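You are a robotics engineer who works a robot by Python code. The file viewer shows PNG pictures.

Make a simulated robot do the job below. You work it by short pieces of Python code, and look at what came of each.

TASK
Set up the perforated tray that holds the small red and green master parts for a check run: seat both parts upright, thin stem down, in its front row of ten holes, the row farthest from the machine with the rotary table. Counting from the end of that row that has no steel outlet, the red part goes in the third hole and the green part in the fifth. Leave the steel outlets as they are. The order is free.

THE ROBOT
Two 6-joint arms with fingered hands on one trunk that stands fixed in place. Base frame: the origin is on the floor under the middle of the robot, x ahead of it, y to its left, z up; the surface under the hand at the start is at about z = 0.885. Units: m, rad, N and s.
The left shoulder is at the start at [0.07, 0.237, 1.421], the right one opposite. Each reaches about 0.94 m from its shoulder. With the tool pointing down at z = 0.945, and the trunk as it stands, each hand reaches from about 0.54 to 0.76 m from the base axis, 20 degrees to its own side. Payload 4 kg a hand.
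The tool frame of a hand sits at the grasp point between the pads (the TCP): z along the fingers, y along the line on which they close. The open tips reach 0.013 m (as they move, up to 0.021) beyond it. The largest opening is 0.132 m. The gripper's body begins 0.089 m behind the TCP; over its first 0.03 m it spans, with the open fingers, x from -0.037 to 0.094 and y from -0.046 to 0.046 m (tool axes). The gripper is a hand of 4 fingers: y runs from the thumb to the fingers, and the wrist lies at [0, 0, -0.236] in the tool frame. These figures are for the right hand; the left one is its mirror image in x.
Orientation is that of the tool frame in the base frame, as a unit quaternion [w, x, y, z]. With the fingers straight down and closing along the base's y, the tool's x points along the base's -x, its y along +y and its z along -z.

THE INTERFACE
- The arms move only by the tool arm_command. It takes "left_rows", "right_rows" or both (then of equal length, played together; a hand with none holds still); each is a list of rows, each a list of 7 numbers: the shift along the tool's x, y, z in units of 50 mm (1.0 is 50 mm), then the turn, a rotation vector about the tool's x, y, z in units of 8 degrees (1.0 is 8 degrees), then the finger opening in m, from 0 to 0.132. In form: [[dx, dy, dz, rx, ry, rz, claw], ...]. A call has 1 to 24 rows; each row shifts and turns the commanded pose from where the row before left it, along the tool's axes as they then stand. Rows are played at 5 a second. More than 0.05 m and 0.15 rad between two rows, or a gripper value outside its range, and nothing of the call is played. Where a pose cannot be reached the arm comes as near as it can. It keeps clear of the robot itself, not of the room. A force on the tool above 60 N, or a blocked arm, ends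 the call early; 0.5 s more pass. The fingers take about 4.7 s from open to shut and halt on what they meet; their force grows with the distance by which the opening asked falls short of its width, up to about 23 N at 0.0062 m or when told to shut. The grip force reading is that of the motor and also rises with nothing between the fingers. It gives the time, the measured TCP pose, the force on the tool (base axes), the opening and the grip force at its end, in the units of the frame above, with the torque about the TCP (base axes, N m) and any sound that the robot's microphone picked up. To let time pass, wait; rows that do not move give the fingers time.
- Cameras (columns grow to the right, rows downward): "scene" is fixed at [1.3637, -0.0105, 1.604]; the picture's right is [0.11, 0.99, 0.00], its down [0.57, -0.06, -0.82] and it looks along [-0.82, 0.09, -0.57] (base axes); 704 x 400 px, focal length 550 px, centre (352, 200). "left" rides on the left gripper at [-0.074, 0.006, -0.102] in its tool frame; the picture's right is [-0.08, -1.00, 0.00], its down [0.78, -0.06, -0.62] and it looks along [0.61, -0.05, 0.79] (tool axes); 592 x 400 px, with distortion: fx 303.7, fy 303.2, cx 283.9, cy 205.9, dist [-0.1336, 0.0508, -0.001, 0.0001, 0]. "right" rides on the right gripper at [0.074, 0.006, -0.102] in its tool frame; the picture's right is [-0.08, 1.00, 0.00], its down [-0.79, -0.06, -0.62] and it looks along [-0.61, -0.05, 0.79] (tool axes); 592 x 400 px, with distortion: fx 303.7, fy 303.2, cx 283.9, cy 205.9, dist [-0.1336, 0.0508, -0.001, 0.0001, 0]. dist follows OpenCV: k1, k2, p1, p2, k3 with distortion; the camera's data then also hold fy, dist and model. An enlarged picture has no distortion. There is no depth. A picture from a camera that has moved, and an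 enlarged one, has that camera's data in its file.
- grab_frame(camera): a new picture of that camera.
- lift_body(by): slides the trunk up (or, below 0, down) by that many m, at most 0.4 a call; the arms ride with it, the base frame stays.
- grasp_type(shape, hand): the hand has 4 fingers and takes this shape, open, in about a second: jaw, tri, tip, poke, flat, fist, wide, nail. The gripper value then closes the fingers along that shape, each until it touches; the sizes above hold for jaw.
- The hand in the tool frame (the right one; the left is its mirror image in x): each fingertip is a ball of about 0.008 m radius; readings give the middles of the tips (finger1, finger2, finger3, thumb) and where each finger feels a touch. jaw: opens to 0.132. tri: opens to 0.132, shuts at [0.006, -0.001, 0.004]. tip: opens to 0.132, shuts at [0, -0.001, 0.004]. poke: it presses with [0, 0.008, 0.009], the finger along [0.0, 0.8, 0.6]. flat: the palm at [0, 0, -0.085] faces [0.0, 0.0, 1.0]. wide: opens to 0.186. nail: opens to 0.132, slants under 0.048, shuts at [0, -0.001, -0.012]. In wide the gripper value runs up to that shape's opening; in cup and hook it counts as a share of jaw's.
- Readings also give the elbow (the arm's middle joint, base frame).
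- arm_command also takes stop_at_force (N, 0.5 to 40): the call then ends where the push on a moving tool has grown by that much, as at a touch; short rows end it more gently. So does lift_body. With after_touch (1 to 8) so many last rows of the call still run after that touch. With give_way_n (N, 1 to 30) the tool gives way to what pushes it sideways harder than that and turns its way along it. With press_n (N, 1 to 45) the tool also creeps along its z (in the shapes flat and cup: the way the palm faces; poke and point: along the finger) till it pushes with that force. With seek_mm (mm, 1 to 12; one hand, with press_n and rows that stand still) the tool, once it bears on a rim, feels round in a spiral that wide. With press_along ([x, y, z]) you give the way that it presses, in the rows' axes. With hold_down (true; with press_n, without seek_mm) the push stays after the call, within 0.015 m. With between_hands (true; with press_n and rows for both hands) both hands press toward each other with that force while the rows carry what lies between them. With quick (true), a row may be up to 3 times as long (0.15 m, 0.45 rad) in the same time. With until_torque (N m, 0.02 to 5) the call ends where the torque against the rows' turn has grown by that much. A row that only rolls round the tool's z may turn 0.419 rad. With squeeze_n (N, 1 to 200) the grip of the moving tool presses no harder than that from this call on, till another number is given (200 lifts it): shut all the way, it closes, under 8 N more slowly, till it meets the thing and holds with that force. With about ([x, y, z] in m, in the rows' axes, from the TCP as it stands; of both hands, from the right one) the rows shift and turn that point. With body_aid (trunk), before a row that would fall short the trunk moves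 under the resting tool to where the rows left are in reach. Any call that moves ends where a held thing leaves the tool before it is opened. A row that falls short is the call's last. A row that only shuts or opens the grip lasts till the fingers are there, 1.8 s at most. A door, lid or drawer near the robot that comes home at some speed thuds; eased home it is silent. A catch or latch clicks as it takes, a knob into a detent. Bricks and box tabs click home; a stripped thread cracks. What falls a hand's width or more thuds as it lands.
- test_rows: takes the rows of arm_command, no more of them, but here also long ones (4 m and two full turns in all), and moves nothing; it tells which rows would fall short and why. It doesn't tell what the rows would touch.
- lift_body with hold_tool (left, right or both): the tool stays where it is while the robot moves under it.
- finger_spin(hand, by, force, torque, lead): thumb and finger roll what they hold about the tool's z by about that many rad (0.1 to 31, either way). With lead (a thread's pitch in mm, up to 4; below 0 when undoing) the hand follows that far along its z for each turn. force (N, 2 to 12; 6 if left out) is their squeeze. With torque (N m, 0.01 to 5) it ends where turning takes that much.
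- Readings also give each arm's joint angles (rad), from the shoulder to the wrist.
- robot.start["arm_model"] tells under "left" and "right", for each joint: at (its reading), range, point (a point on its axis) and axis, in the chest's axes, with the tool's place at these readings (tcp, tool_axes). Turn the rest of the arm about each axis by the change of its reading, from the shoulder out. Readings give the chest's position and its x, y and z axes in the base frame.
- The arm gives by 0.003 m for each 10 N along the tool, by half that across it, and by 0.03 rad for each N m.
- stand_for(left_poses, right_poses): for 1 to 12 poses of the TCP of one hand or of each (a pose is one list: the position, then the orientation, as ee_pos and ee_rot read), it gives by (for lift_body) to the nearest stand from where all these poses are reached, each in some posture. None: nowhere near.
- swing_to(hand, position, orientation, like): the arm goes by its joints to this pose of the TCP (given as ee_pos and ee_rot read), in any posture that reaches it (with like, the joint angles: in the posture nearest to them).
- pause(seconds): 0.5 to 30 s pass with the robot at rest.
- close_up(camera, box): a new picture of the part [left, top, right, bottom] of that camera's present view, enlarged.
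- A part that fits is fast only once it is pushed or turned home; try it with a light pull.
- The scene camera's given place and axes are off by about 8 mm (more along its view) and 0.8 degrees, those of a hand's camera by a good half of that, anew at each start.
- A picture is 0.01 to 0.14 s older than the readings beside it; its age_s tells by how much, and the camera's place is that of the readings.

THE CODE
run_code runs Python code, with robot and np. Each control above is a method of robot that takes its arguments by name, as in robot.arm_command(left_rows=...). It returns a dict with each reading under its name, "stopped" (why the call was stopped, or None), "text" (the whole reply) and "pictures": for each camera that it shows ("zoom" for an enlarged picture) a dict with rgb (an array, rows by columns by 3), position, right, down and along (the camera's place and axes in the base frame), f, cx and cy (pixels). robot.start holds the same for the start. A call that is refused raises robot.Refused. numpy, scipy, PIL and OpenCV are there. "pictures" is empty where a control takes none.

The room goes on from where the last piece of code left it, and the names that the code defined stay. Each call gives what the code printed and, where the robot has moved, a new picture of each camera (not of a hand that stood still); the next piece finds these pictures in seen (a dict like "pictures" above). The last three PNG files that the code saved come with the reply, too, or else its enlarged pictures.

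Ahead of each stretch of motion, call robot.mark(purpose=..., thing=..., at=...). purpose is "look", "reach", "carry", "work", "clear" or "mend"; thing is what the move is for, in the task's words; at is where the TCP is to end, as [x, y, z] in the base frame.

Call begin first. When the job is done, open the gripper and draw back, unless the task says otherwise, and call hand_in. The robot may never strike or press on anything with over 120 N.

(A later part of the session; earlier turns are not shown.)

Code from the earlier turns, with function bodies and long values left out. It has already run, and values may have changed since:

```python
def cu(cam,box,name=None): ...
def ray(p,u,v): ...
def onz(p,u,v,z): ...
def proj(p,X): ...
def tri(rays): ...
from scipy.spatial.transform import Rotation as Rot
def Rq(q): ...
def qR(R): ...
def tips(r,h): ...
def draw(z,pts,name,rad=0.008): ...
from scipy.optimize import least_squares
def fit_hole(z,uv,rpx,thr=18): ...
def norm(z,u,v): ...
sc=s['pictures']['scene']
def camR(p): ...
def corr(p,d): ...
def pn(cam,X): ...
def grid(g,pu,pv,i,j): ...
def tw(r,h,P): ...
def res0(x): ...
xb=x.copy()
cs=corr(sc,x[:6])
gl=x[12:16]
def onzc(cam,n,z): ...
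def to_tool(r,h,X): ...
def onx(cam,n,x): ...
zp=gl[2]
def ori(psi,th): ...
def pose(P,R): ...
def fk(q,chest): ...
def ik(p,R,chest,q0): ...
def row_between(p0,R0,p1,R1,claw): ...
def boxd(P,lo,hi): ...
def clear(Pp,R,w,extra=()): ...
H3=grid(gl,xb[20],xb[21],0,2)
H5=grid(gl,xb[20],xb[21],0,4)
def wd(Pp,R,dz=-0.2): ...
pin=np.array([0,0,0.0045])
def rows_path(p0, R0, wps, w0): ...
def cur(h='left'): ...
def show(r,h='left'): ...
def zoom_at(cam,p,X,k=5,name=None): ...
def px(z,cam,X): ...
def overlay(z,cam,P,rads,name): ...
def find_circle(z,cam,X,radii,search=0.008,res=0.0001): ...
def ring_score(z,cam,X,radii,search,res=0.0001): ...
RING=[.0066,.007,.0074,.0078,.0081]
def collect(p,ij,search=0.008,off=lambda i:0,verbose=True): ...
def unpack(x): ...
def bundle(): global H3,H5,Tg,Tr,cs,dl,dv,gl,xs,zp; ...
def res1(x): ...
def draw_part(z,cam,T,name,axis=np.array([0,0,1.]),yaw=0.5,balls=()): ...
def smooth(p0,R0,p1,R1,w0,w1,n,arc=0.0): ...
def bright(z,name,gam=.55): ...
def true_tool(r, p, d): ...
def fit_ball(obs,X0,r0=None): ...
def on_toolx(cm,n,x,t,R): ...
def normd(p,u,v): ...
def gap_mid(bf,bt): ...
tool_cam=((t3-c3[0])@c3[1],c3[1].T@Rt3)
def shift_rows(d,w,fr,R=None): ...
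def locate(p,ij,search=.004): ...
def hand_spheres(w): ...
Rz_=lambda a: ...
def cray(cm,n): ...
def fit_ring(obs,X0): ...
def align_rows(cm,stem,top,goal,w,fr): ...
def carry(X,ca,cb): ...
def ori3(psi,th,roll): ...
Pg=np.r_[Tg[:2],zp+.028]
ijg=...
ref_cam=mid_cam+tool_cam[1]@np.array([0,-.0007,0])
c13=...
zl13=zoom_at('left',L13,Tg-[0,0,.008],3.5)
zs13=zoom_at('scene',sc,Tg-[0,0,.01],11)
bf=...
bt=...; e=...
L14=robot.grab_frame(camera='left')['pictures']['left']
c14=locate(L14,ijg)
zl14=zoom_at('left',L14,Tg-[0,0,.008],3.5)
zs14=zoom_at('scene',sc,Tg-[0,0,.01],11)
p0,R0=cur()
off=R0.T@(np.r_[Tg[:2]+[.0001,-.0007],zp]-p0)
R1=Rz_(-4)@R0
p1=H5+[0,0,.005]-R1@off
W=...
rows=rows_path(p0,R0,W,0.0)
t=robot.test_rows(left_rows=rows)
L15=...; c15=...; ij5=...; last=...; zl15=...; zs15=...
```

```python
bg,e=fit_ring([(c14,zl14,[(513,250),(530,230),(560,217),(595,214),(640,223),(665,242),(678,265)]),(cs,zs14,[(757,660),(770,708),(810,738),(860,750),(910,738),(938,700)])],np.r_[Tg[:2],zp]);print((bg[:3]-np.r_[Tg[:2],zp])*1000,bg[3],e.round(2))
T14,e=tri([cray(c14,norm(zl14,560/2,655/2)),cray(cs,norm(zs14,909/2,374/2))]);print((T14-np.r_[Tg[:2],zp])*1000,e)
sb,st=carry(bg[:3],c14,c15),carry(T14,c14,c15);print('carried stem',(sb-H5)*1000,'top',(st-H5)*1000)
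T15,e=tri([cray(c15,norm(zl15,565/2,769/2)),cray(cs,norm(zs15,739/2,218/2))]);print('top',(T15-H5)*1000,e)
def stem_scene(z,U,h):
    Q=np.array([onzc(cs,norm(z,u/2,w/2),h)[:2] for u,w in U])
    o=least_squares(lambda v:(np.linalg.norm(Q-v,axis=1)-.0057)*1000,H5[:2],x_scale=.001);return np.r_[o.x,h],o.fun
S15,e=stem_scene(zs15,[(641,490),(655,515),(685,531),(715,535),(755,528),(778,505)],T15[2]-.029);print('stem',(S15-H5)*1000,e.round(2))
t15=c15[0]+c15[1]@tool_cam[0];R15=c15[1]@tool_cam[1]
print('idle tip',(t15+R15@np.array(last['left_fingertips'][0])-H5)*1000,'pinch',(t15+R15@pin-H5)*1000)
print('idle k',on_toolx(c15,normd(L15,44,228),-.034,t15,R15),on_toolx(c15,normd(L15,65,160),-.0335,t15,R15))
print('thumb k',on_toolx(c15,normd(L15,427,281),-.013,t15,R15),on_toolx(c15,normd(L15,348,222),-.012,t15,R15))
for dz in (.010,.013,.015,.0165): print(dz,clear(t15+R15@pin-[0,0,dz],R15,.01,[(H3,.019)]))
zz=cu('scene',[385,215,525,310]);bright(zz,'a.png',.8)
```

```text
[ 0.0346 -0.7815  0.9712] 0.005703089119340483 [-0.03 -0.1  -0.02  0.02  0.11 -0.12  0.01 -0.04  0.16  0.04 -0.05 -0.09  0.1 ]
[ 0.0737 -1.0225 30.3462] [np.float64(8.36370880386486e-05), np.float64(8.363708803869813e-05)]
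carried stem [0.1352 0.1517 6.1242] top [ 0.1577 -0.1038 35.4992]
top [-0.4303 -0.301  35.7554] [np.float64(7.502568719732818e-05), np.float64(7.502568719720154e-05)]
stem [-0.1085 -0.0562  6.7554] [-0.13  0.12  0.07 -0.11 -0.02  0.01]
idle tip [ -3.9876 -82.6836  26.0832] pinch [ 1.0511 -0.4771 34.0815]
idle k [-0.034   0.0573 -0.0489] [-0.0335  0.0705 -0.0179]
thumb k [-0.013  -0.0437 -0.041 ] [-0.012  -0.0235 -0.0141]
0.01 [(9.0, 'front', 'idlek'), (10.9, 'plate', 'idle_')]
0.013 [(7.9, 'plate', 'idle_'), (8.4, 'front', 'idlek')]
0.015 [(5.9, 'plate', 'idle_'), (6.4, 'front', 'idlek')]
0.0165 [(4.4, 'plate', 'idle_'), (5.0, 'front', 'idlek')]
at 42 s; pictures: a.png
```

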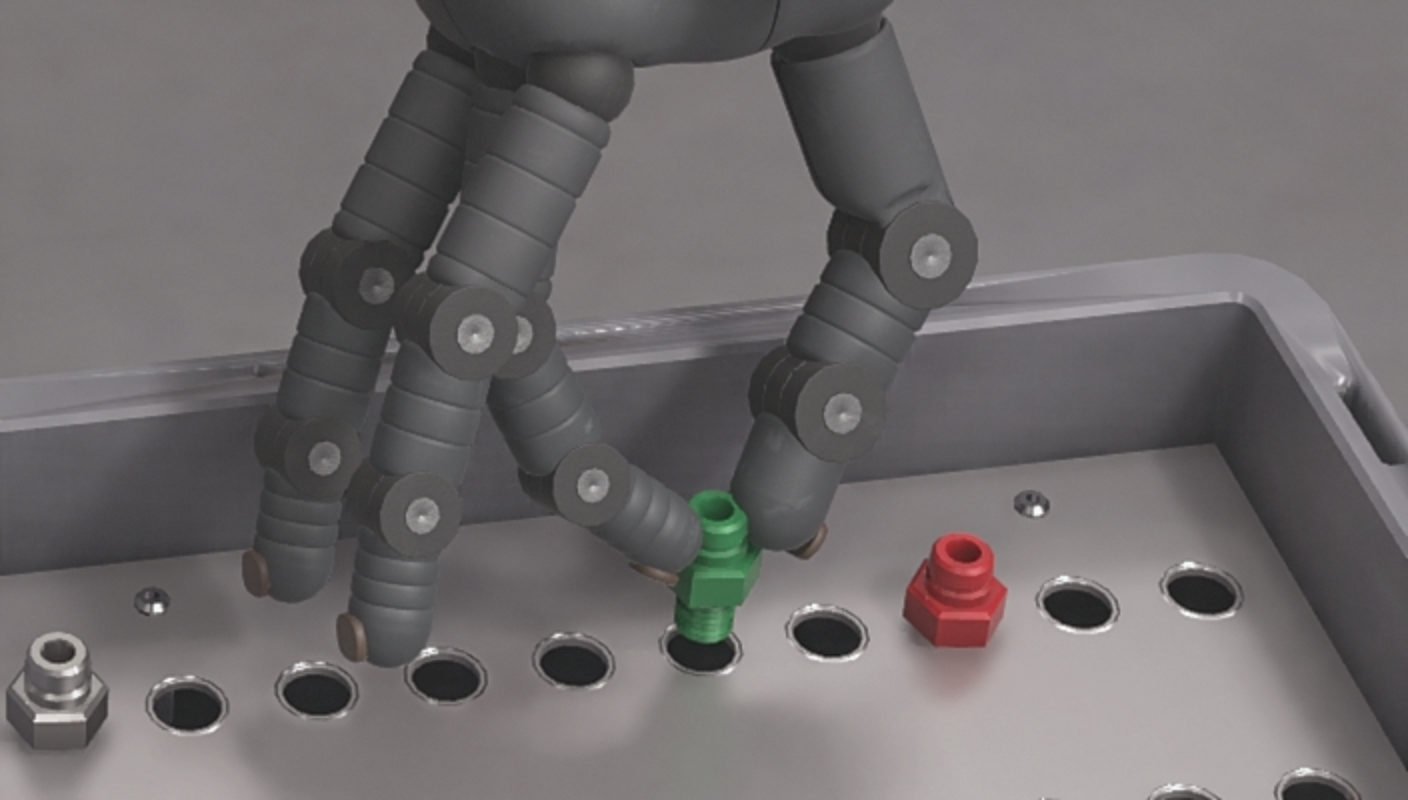

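```python
rows=shift_rows([0,0,-.008],0.0,[.25,.25,.15,.12,.12,.11])
last=robot.arm_command(left_rows=rows,stop_at_force=2.5);show(last)
L16=robot.grab_frame(camera='left')['pictures']['left'];c16=locate(L16,[k for k in ij5 if k[0]>0])
zs16=zoom_at('scene',sc,H5+[0,0.012,.008],10);bright(zs16,'b.png')
print('stem',(carry(S15,c15,c16)-H5)*1000,'top',(carry(T15,c15,c16)-H5)*1000)
```

```text
time: 42.9
left_ee_pos: [0.7196, 0.2174, 0.9955]
left_ee_rot: [-0.006, 0.968, 0.098, 0.233]
left_ft_force: [0.0, 0.7, -0.1]
left_moment: [0.02, -0.02, -0.02]
left_gripper_width: 0.0069
left_gripper_force: 6.0
left_shape: tip
left_fingertips: [[-0.0233, 0.0794, 0.0046], [-0.0002, 0.0135, 0.0047], [0.0226, 0.0775, 0.0048], [-0.0004, -0.0121, 0.0041]]
left_touch: [-, [0.0003, 0.0064, 0.0046], -, [0.0001, -0.0051, 0.0048]]
left_joint angles: [0.705, -0.082, 0.0, 1.529, -0.14, -1.768, -1.389]
left_elbow: [0.3229, 0.2082, 1.0218]
left joints allow a turn about the tool's z of: [1.571, -4.363]
trunk travel left (down, up): [-0.754, 0.186]
chest position: [0.0009, -0.0001, 1.2727]
stopped None
locate 9 1.4 [-0.2896 -0.7952 -0.2497  0.0371  0.6428  0.6808]
stem [-0.5912 -0.7431 -2.0744] top [-0.9004 -0.952  26.926 ]
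at 43 s; pictures: scene, left, b.png
```

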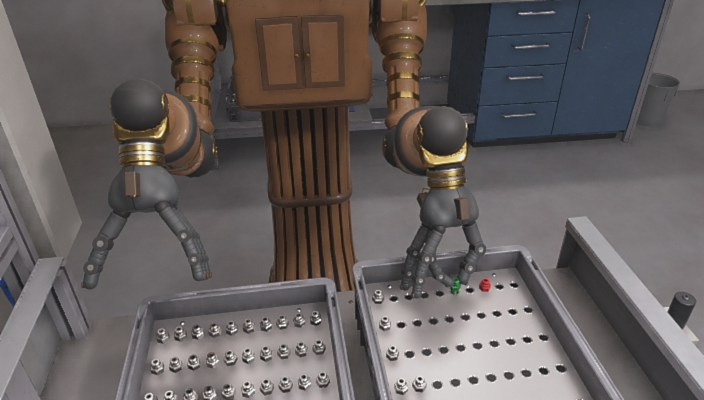

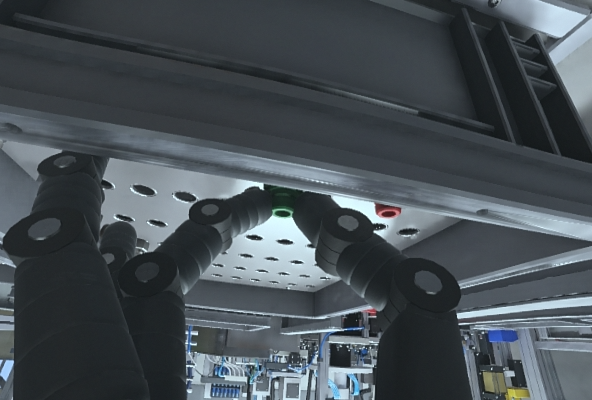

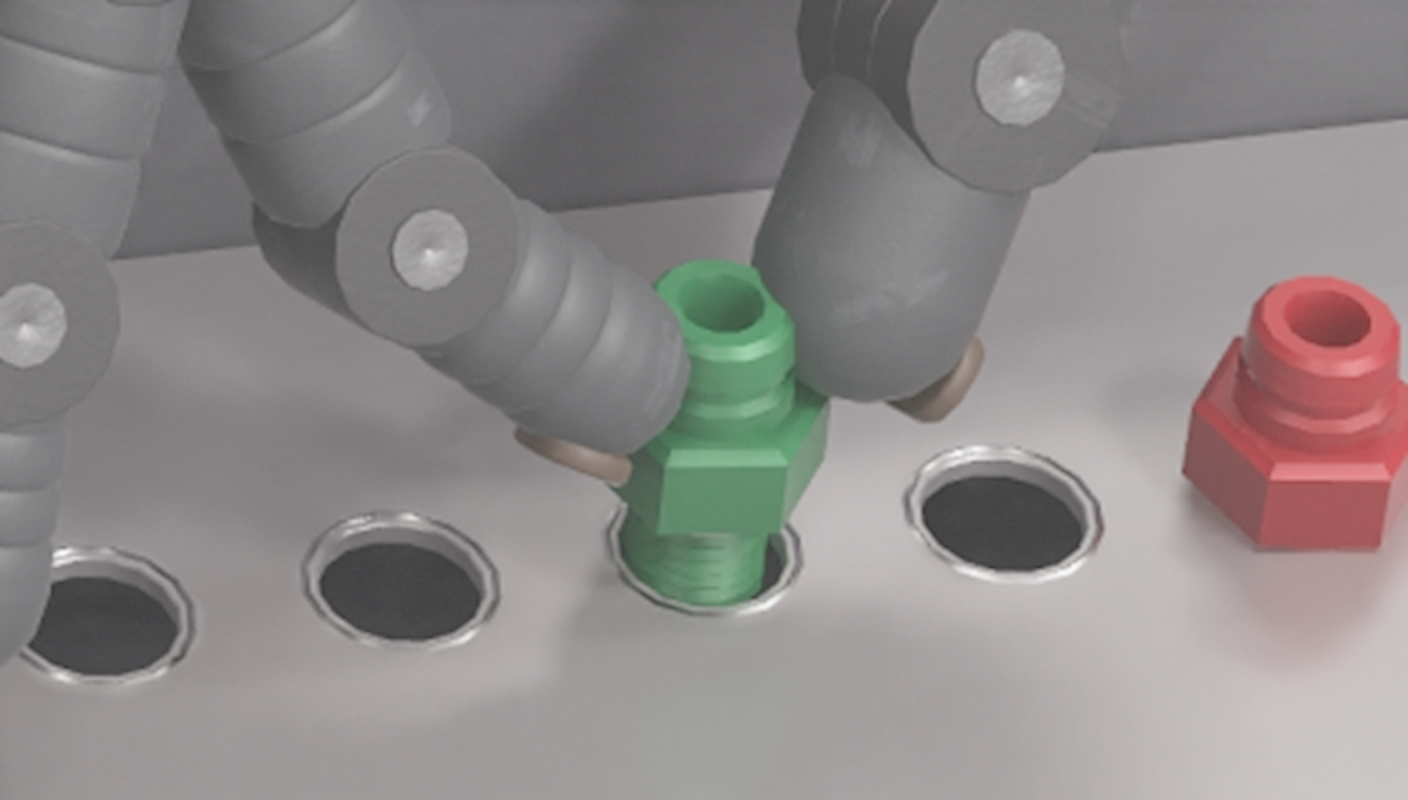

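```python
rows=shift_rows([.0006,.0007,-.002],0.0,[1])+shift_rows([0,0,-.0057],0.0,[.4,.3,.17,.13])
last=robot.arm_command(left_rows=rows,stop_at_force=2.5);show(last)
zs17=zoom_at('scene',sc,H5+[0,0.012,.008],10);bright(zs17,'b.png')
print(px(zs17,cs,H5+[0,0,.0186])*2,px(zs17,cs,H3+[0,0,.0186])*2)
```

```text
time: 44.2
left_ee_pos: [0.7211, 0.2177, 0.9878]
left_ee_rot: [-0.006, 0.968, 0.098, 0.233]
left_ft_force: [-0.3, 0.5, -0.1]
left_moment: [-0.02, 0.02, -0.02]
left_gripper_width: 0.0069
left_gripper_force: 6.0
left_shape: tip
left_fingertips: [[-0.0233, 0.0794, 0.0046], [-0.0002, 0.0135, 0.0047], [0.0226, 0.0775, 0.0048], [-0.0004, -0.0121, 0.0041]]
left_touch: [-, [0.0002, 0.0069, 0.0044], -, [-0.0001, -0.0047, 0.0051]]
left_joint angles: [0.696, -0.08, 0.0, 1.52, -0.138, -1.749, -1.388]
left_elbow: [0.3224, 0.2062, 1.0198]
left joints allow a turn about the tool's z of: [1.571, -4.363]
trunk travel left (down, up): [-0.754, 0.186]
chest position: [0.0009, -0.0, 1.2727]
stopped None
[723.3432 380.303 ] [1328.5674  312.9931]
at 44 s; pictures: scene, left, b.png
```

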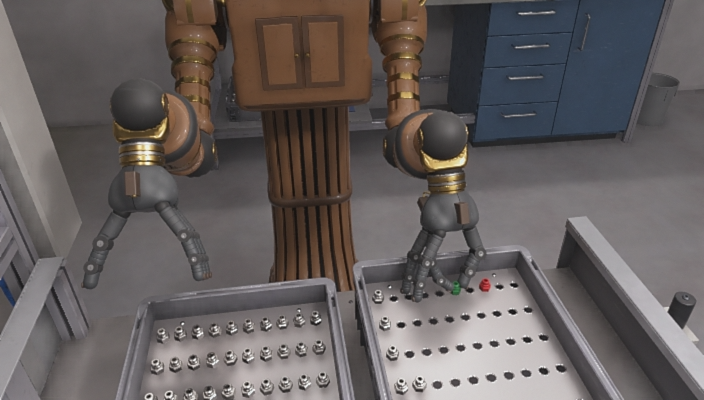

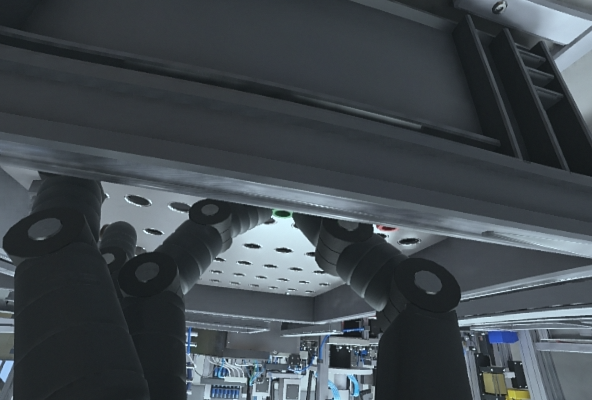

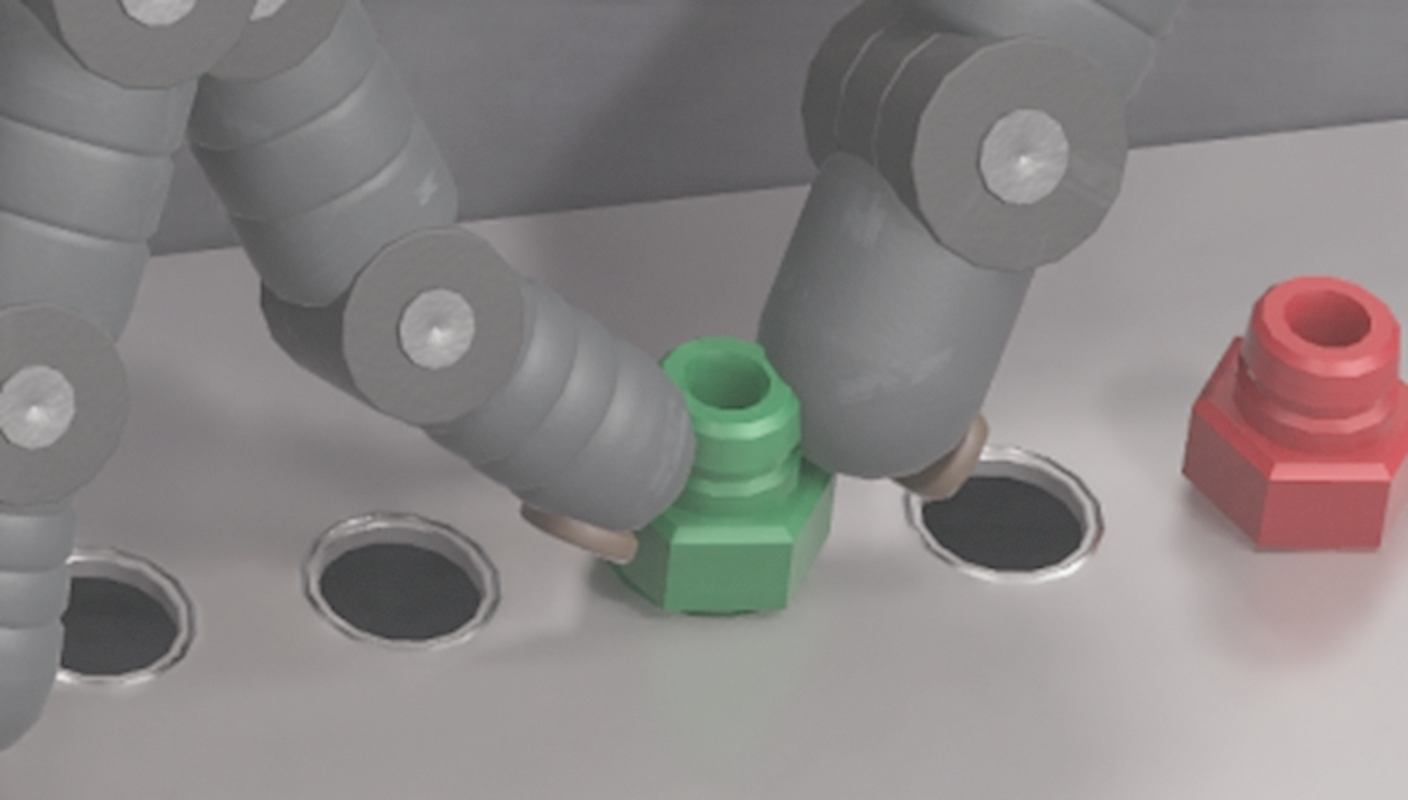

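```python
p0,R0=cur();pe=np.array([0.70,0.222,1.11]);Re=ori3(10,35,0)
print(clear(p0+R0@pin,R0,.024,[(H3,.019)]))
W=[(p0,R0,.023,1),(p0+[.0005,0,.004],R0,.023,1),(p0+[.001,0,.013],R0,.023,1),(p0+[.001,0,.026],R0,.025,1)]
pa=p0+[.001,0,.026];rv=Rot.from_matrix(R0.T@Re).as_rotvec()
for u,w in zip([.18,.38,.57,.74,.87,.96,1],[.035,.05,.07,.09,.11,.132,.132]):
    W.append((pa+(pe-pa)*[u*u,u*u,u],R0@Rot.from_rotvec(rv*u*u).as_matrix(),w,1))
rows=rows_path(p0,R0,W,.023);rows[0]=[0,0,0,0,0,0,.023]
t=robot.test_rows(left_rows=rows);print(t['text'])
if t['text'].startswith('every'):
    robot.mark(purpose='clear',thing='green master part',at=[float(v) for v in pe])
    last=robot.arm_command(left_rows=rows);show(last)
    ze1=cu('scene',[340,230,640,400],'a.png');ze2=zoom_at('scene',sc,(H3+H5)/2+[0,.02,.008],7);bright(ze2,'b.png',.8)
    print(px(ze2,cs,H5+[0,0,.0186])*2,px(ze2,cs,H3+[0,0,.0186])*2)
    for ij in [(0,0),(0,8),(3,0),(3,7)]:
        X=grid(gl,xb[20],xb[21],*ij);q,Y=ring_score(zoom_at('scene',sc,X,6),cs,X,RING,.003);print(ij,((Y-X)*1000).round(1))
    cu('scene',[140,295,340,400],'c.png')
```

```text
[(5.0, 'steel09', 'idle_'), (7.4, 'front', 'idlek')]
every row is in reach
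left fingertips at the last pose, as now bent (base frame): [[0.697, 0.142, 1.093], [0.705, 0.21, 1.105], [0.734, 0.149, 1.119], [0.7, 0.234, 1.106]]
time: 47.7
left_ee_pos: [0.6994, 0.222, 1.109]
left_ee_rot: [-0.025, 0.95, 0.084, 0.301]
left_ft_force: [-0.6, 0.5, -0.3]
left_moment: [0.03, 0.0, -0.03]
left_gripper_width: 0.1234
left_gripper_force: 0.0
left_shape: tip
left_fingertips: [[-0.0238, 0.1, -0.0101], [-0.0008, 0.0735, 0.0046], [0.0228, 0.1032, -0.0125], [0.0005, -0.0717, 0.004]]
left_joint angles: [0.784, -0.113, 0.0, 1.747, -0.222, -1.918, -1.484]
left_elbow: [0.3443, 0.1952, 1.0456]
left joints allow a turn about the tool's z of: [1.396, -4.363]
trunk travel left (down, up): [-0.754, 0.186]
chest position: [0.0009, 0.0001, 1.2727]
stopped None
[442.6687 412.8266] [865.8961 365.7575]
(0, 0) [0. 0. 0.]
(0, 8) [0. 0. 0.]
(3, 0) [-0.1  0.   0. ]
(3, 7) [0. 0. 0.]
at 48 s; pictures: scene, left, a.png, b.png, c.png
```

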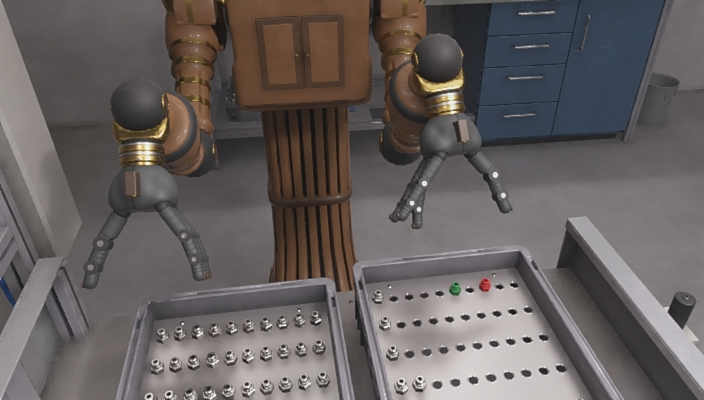

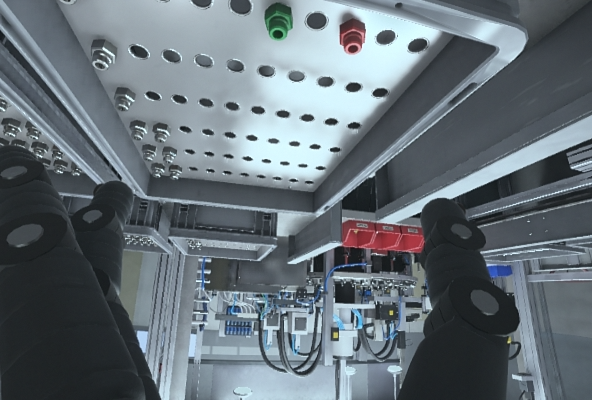

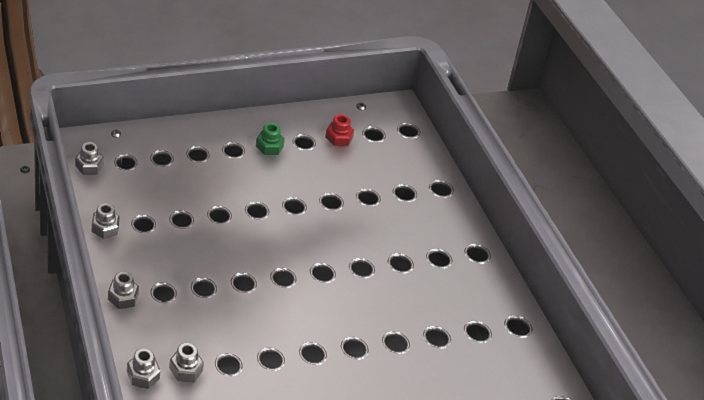

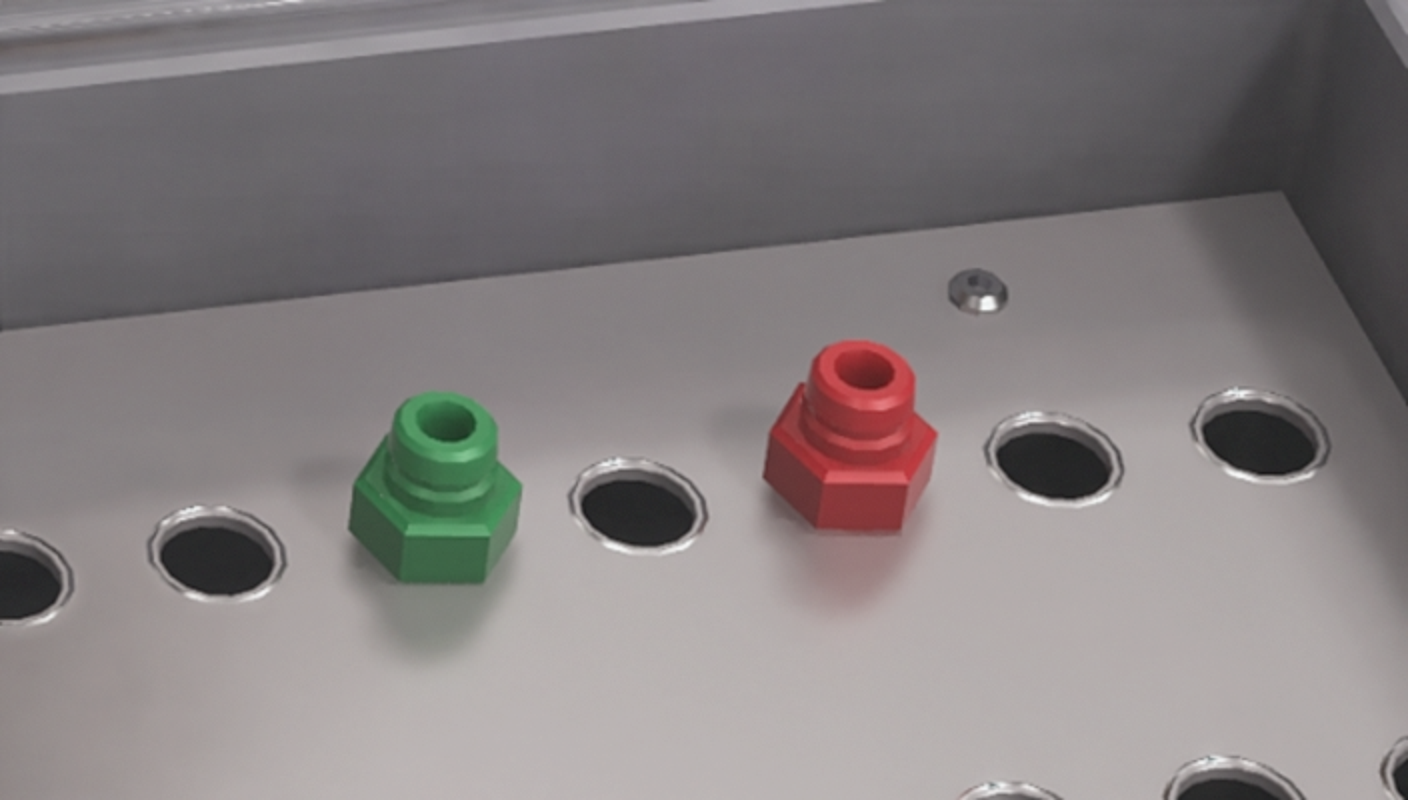

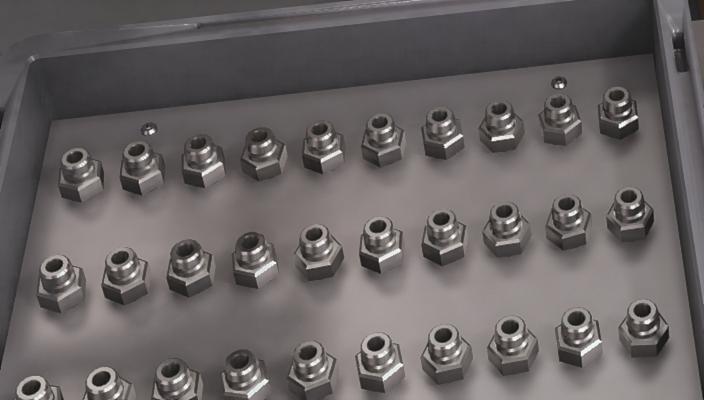

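Request:
hand_in()

```text
Handed in.
```

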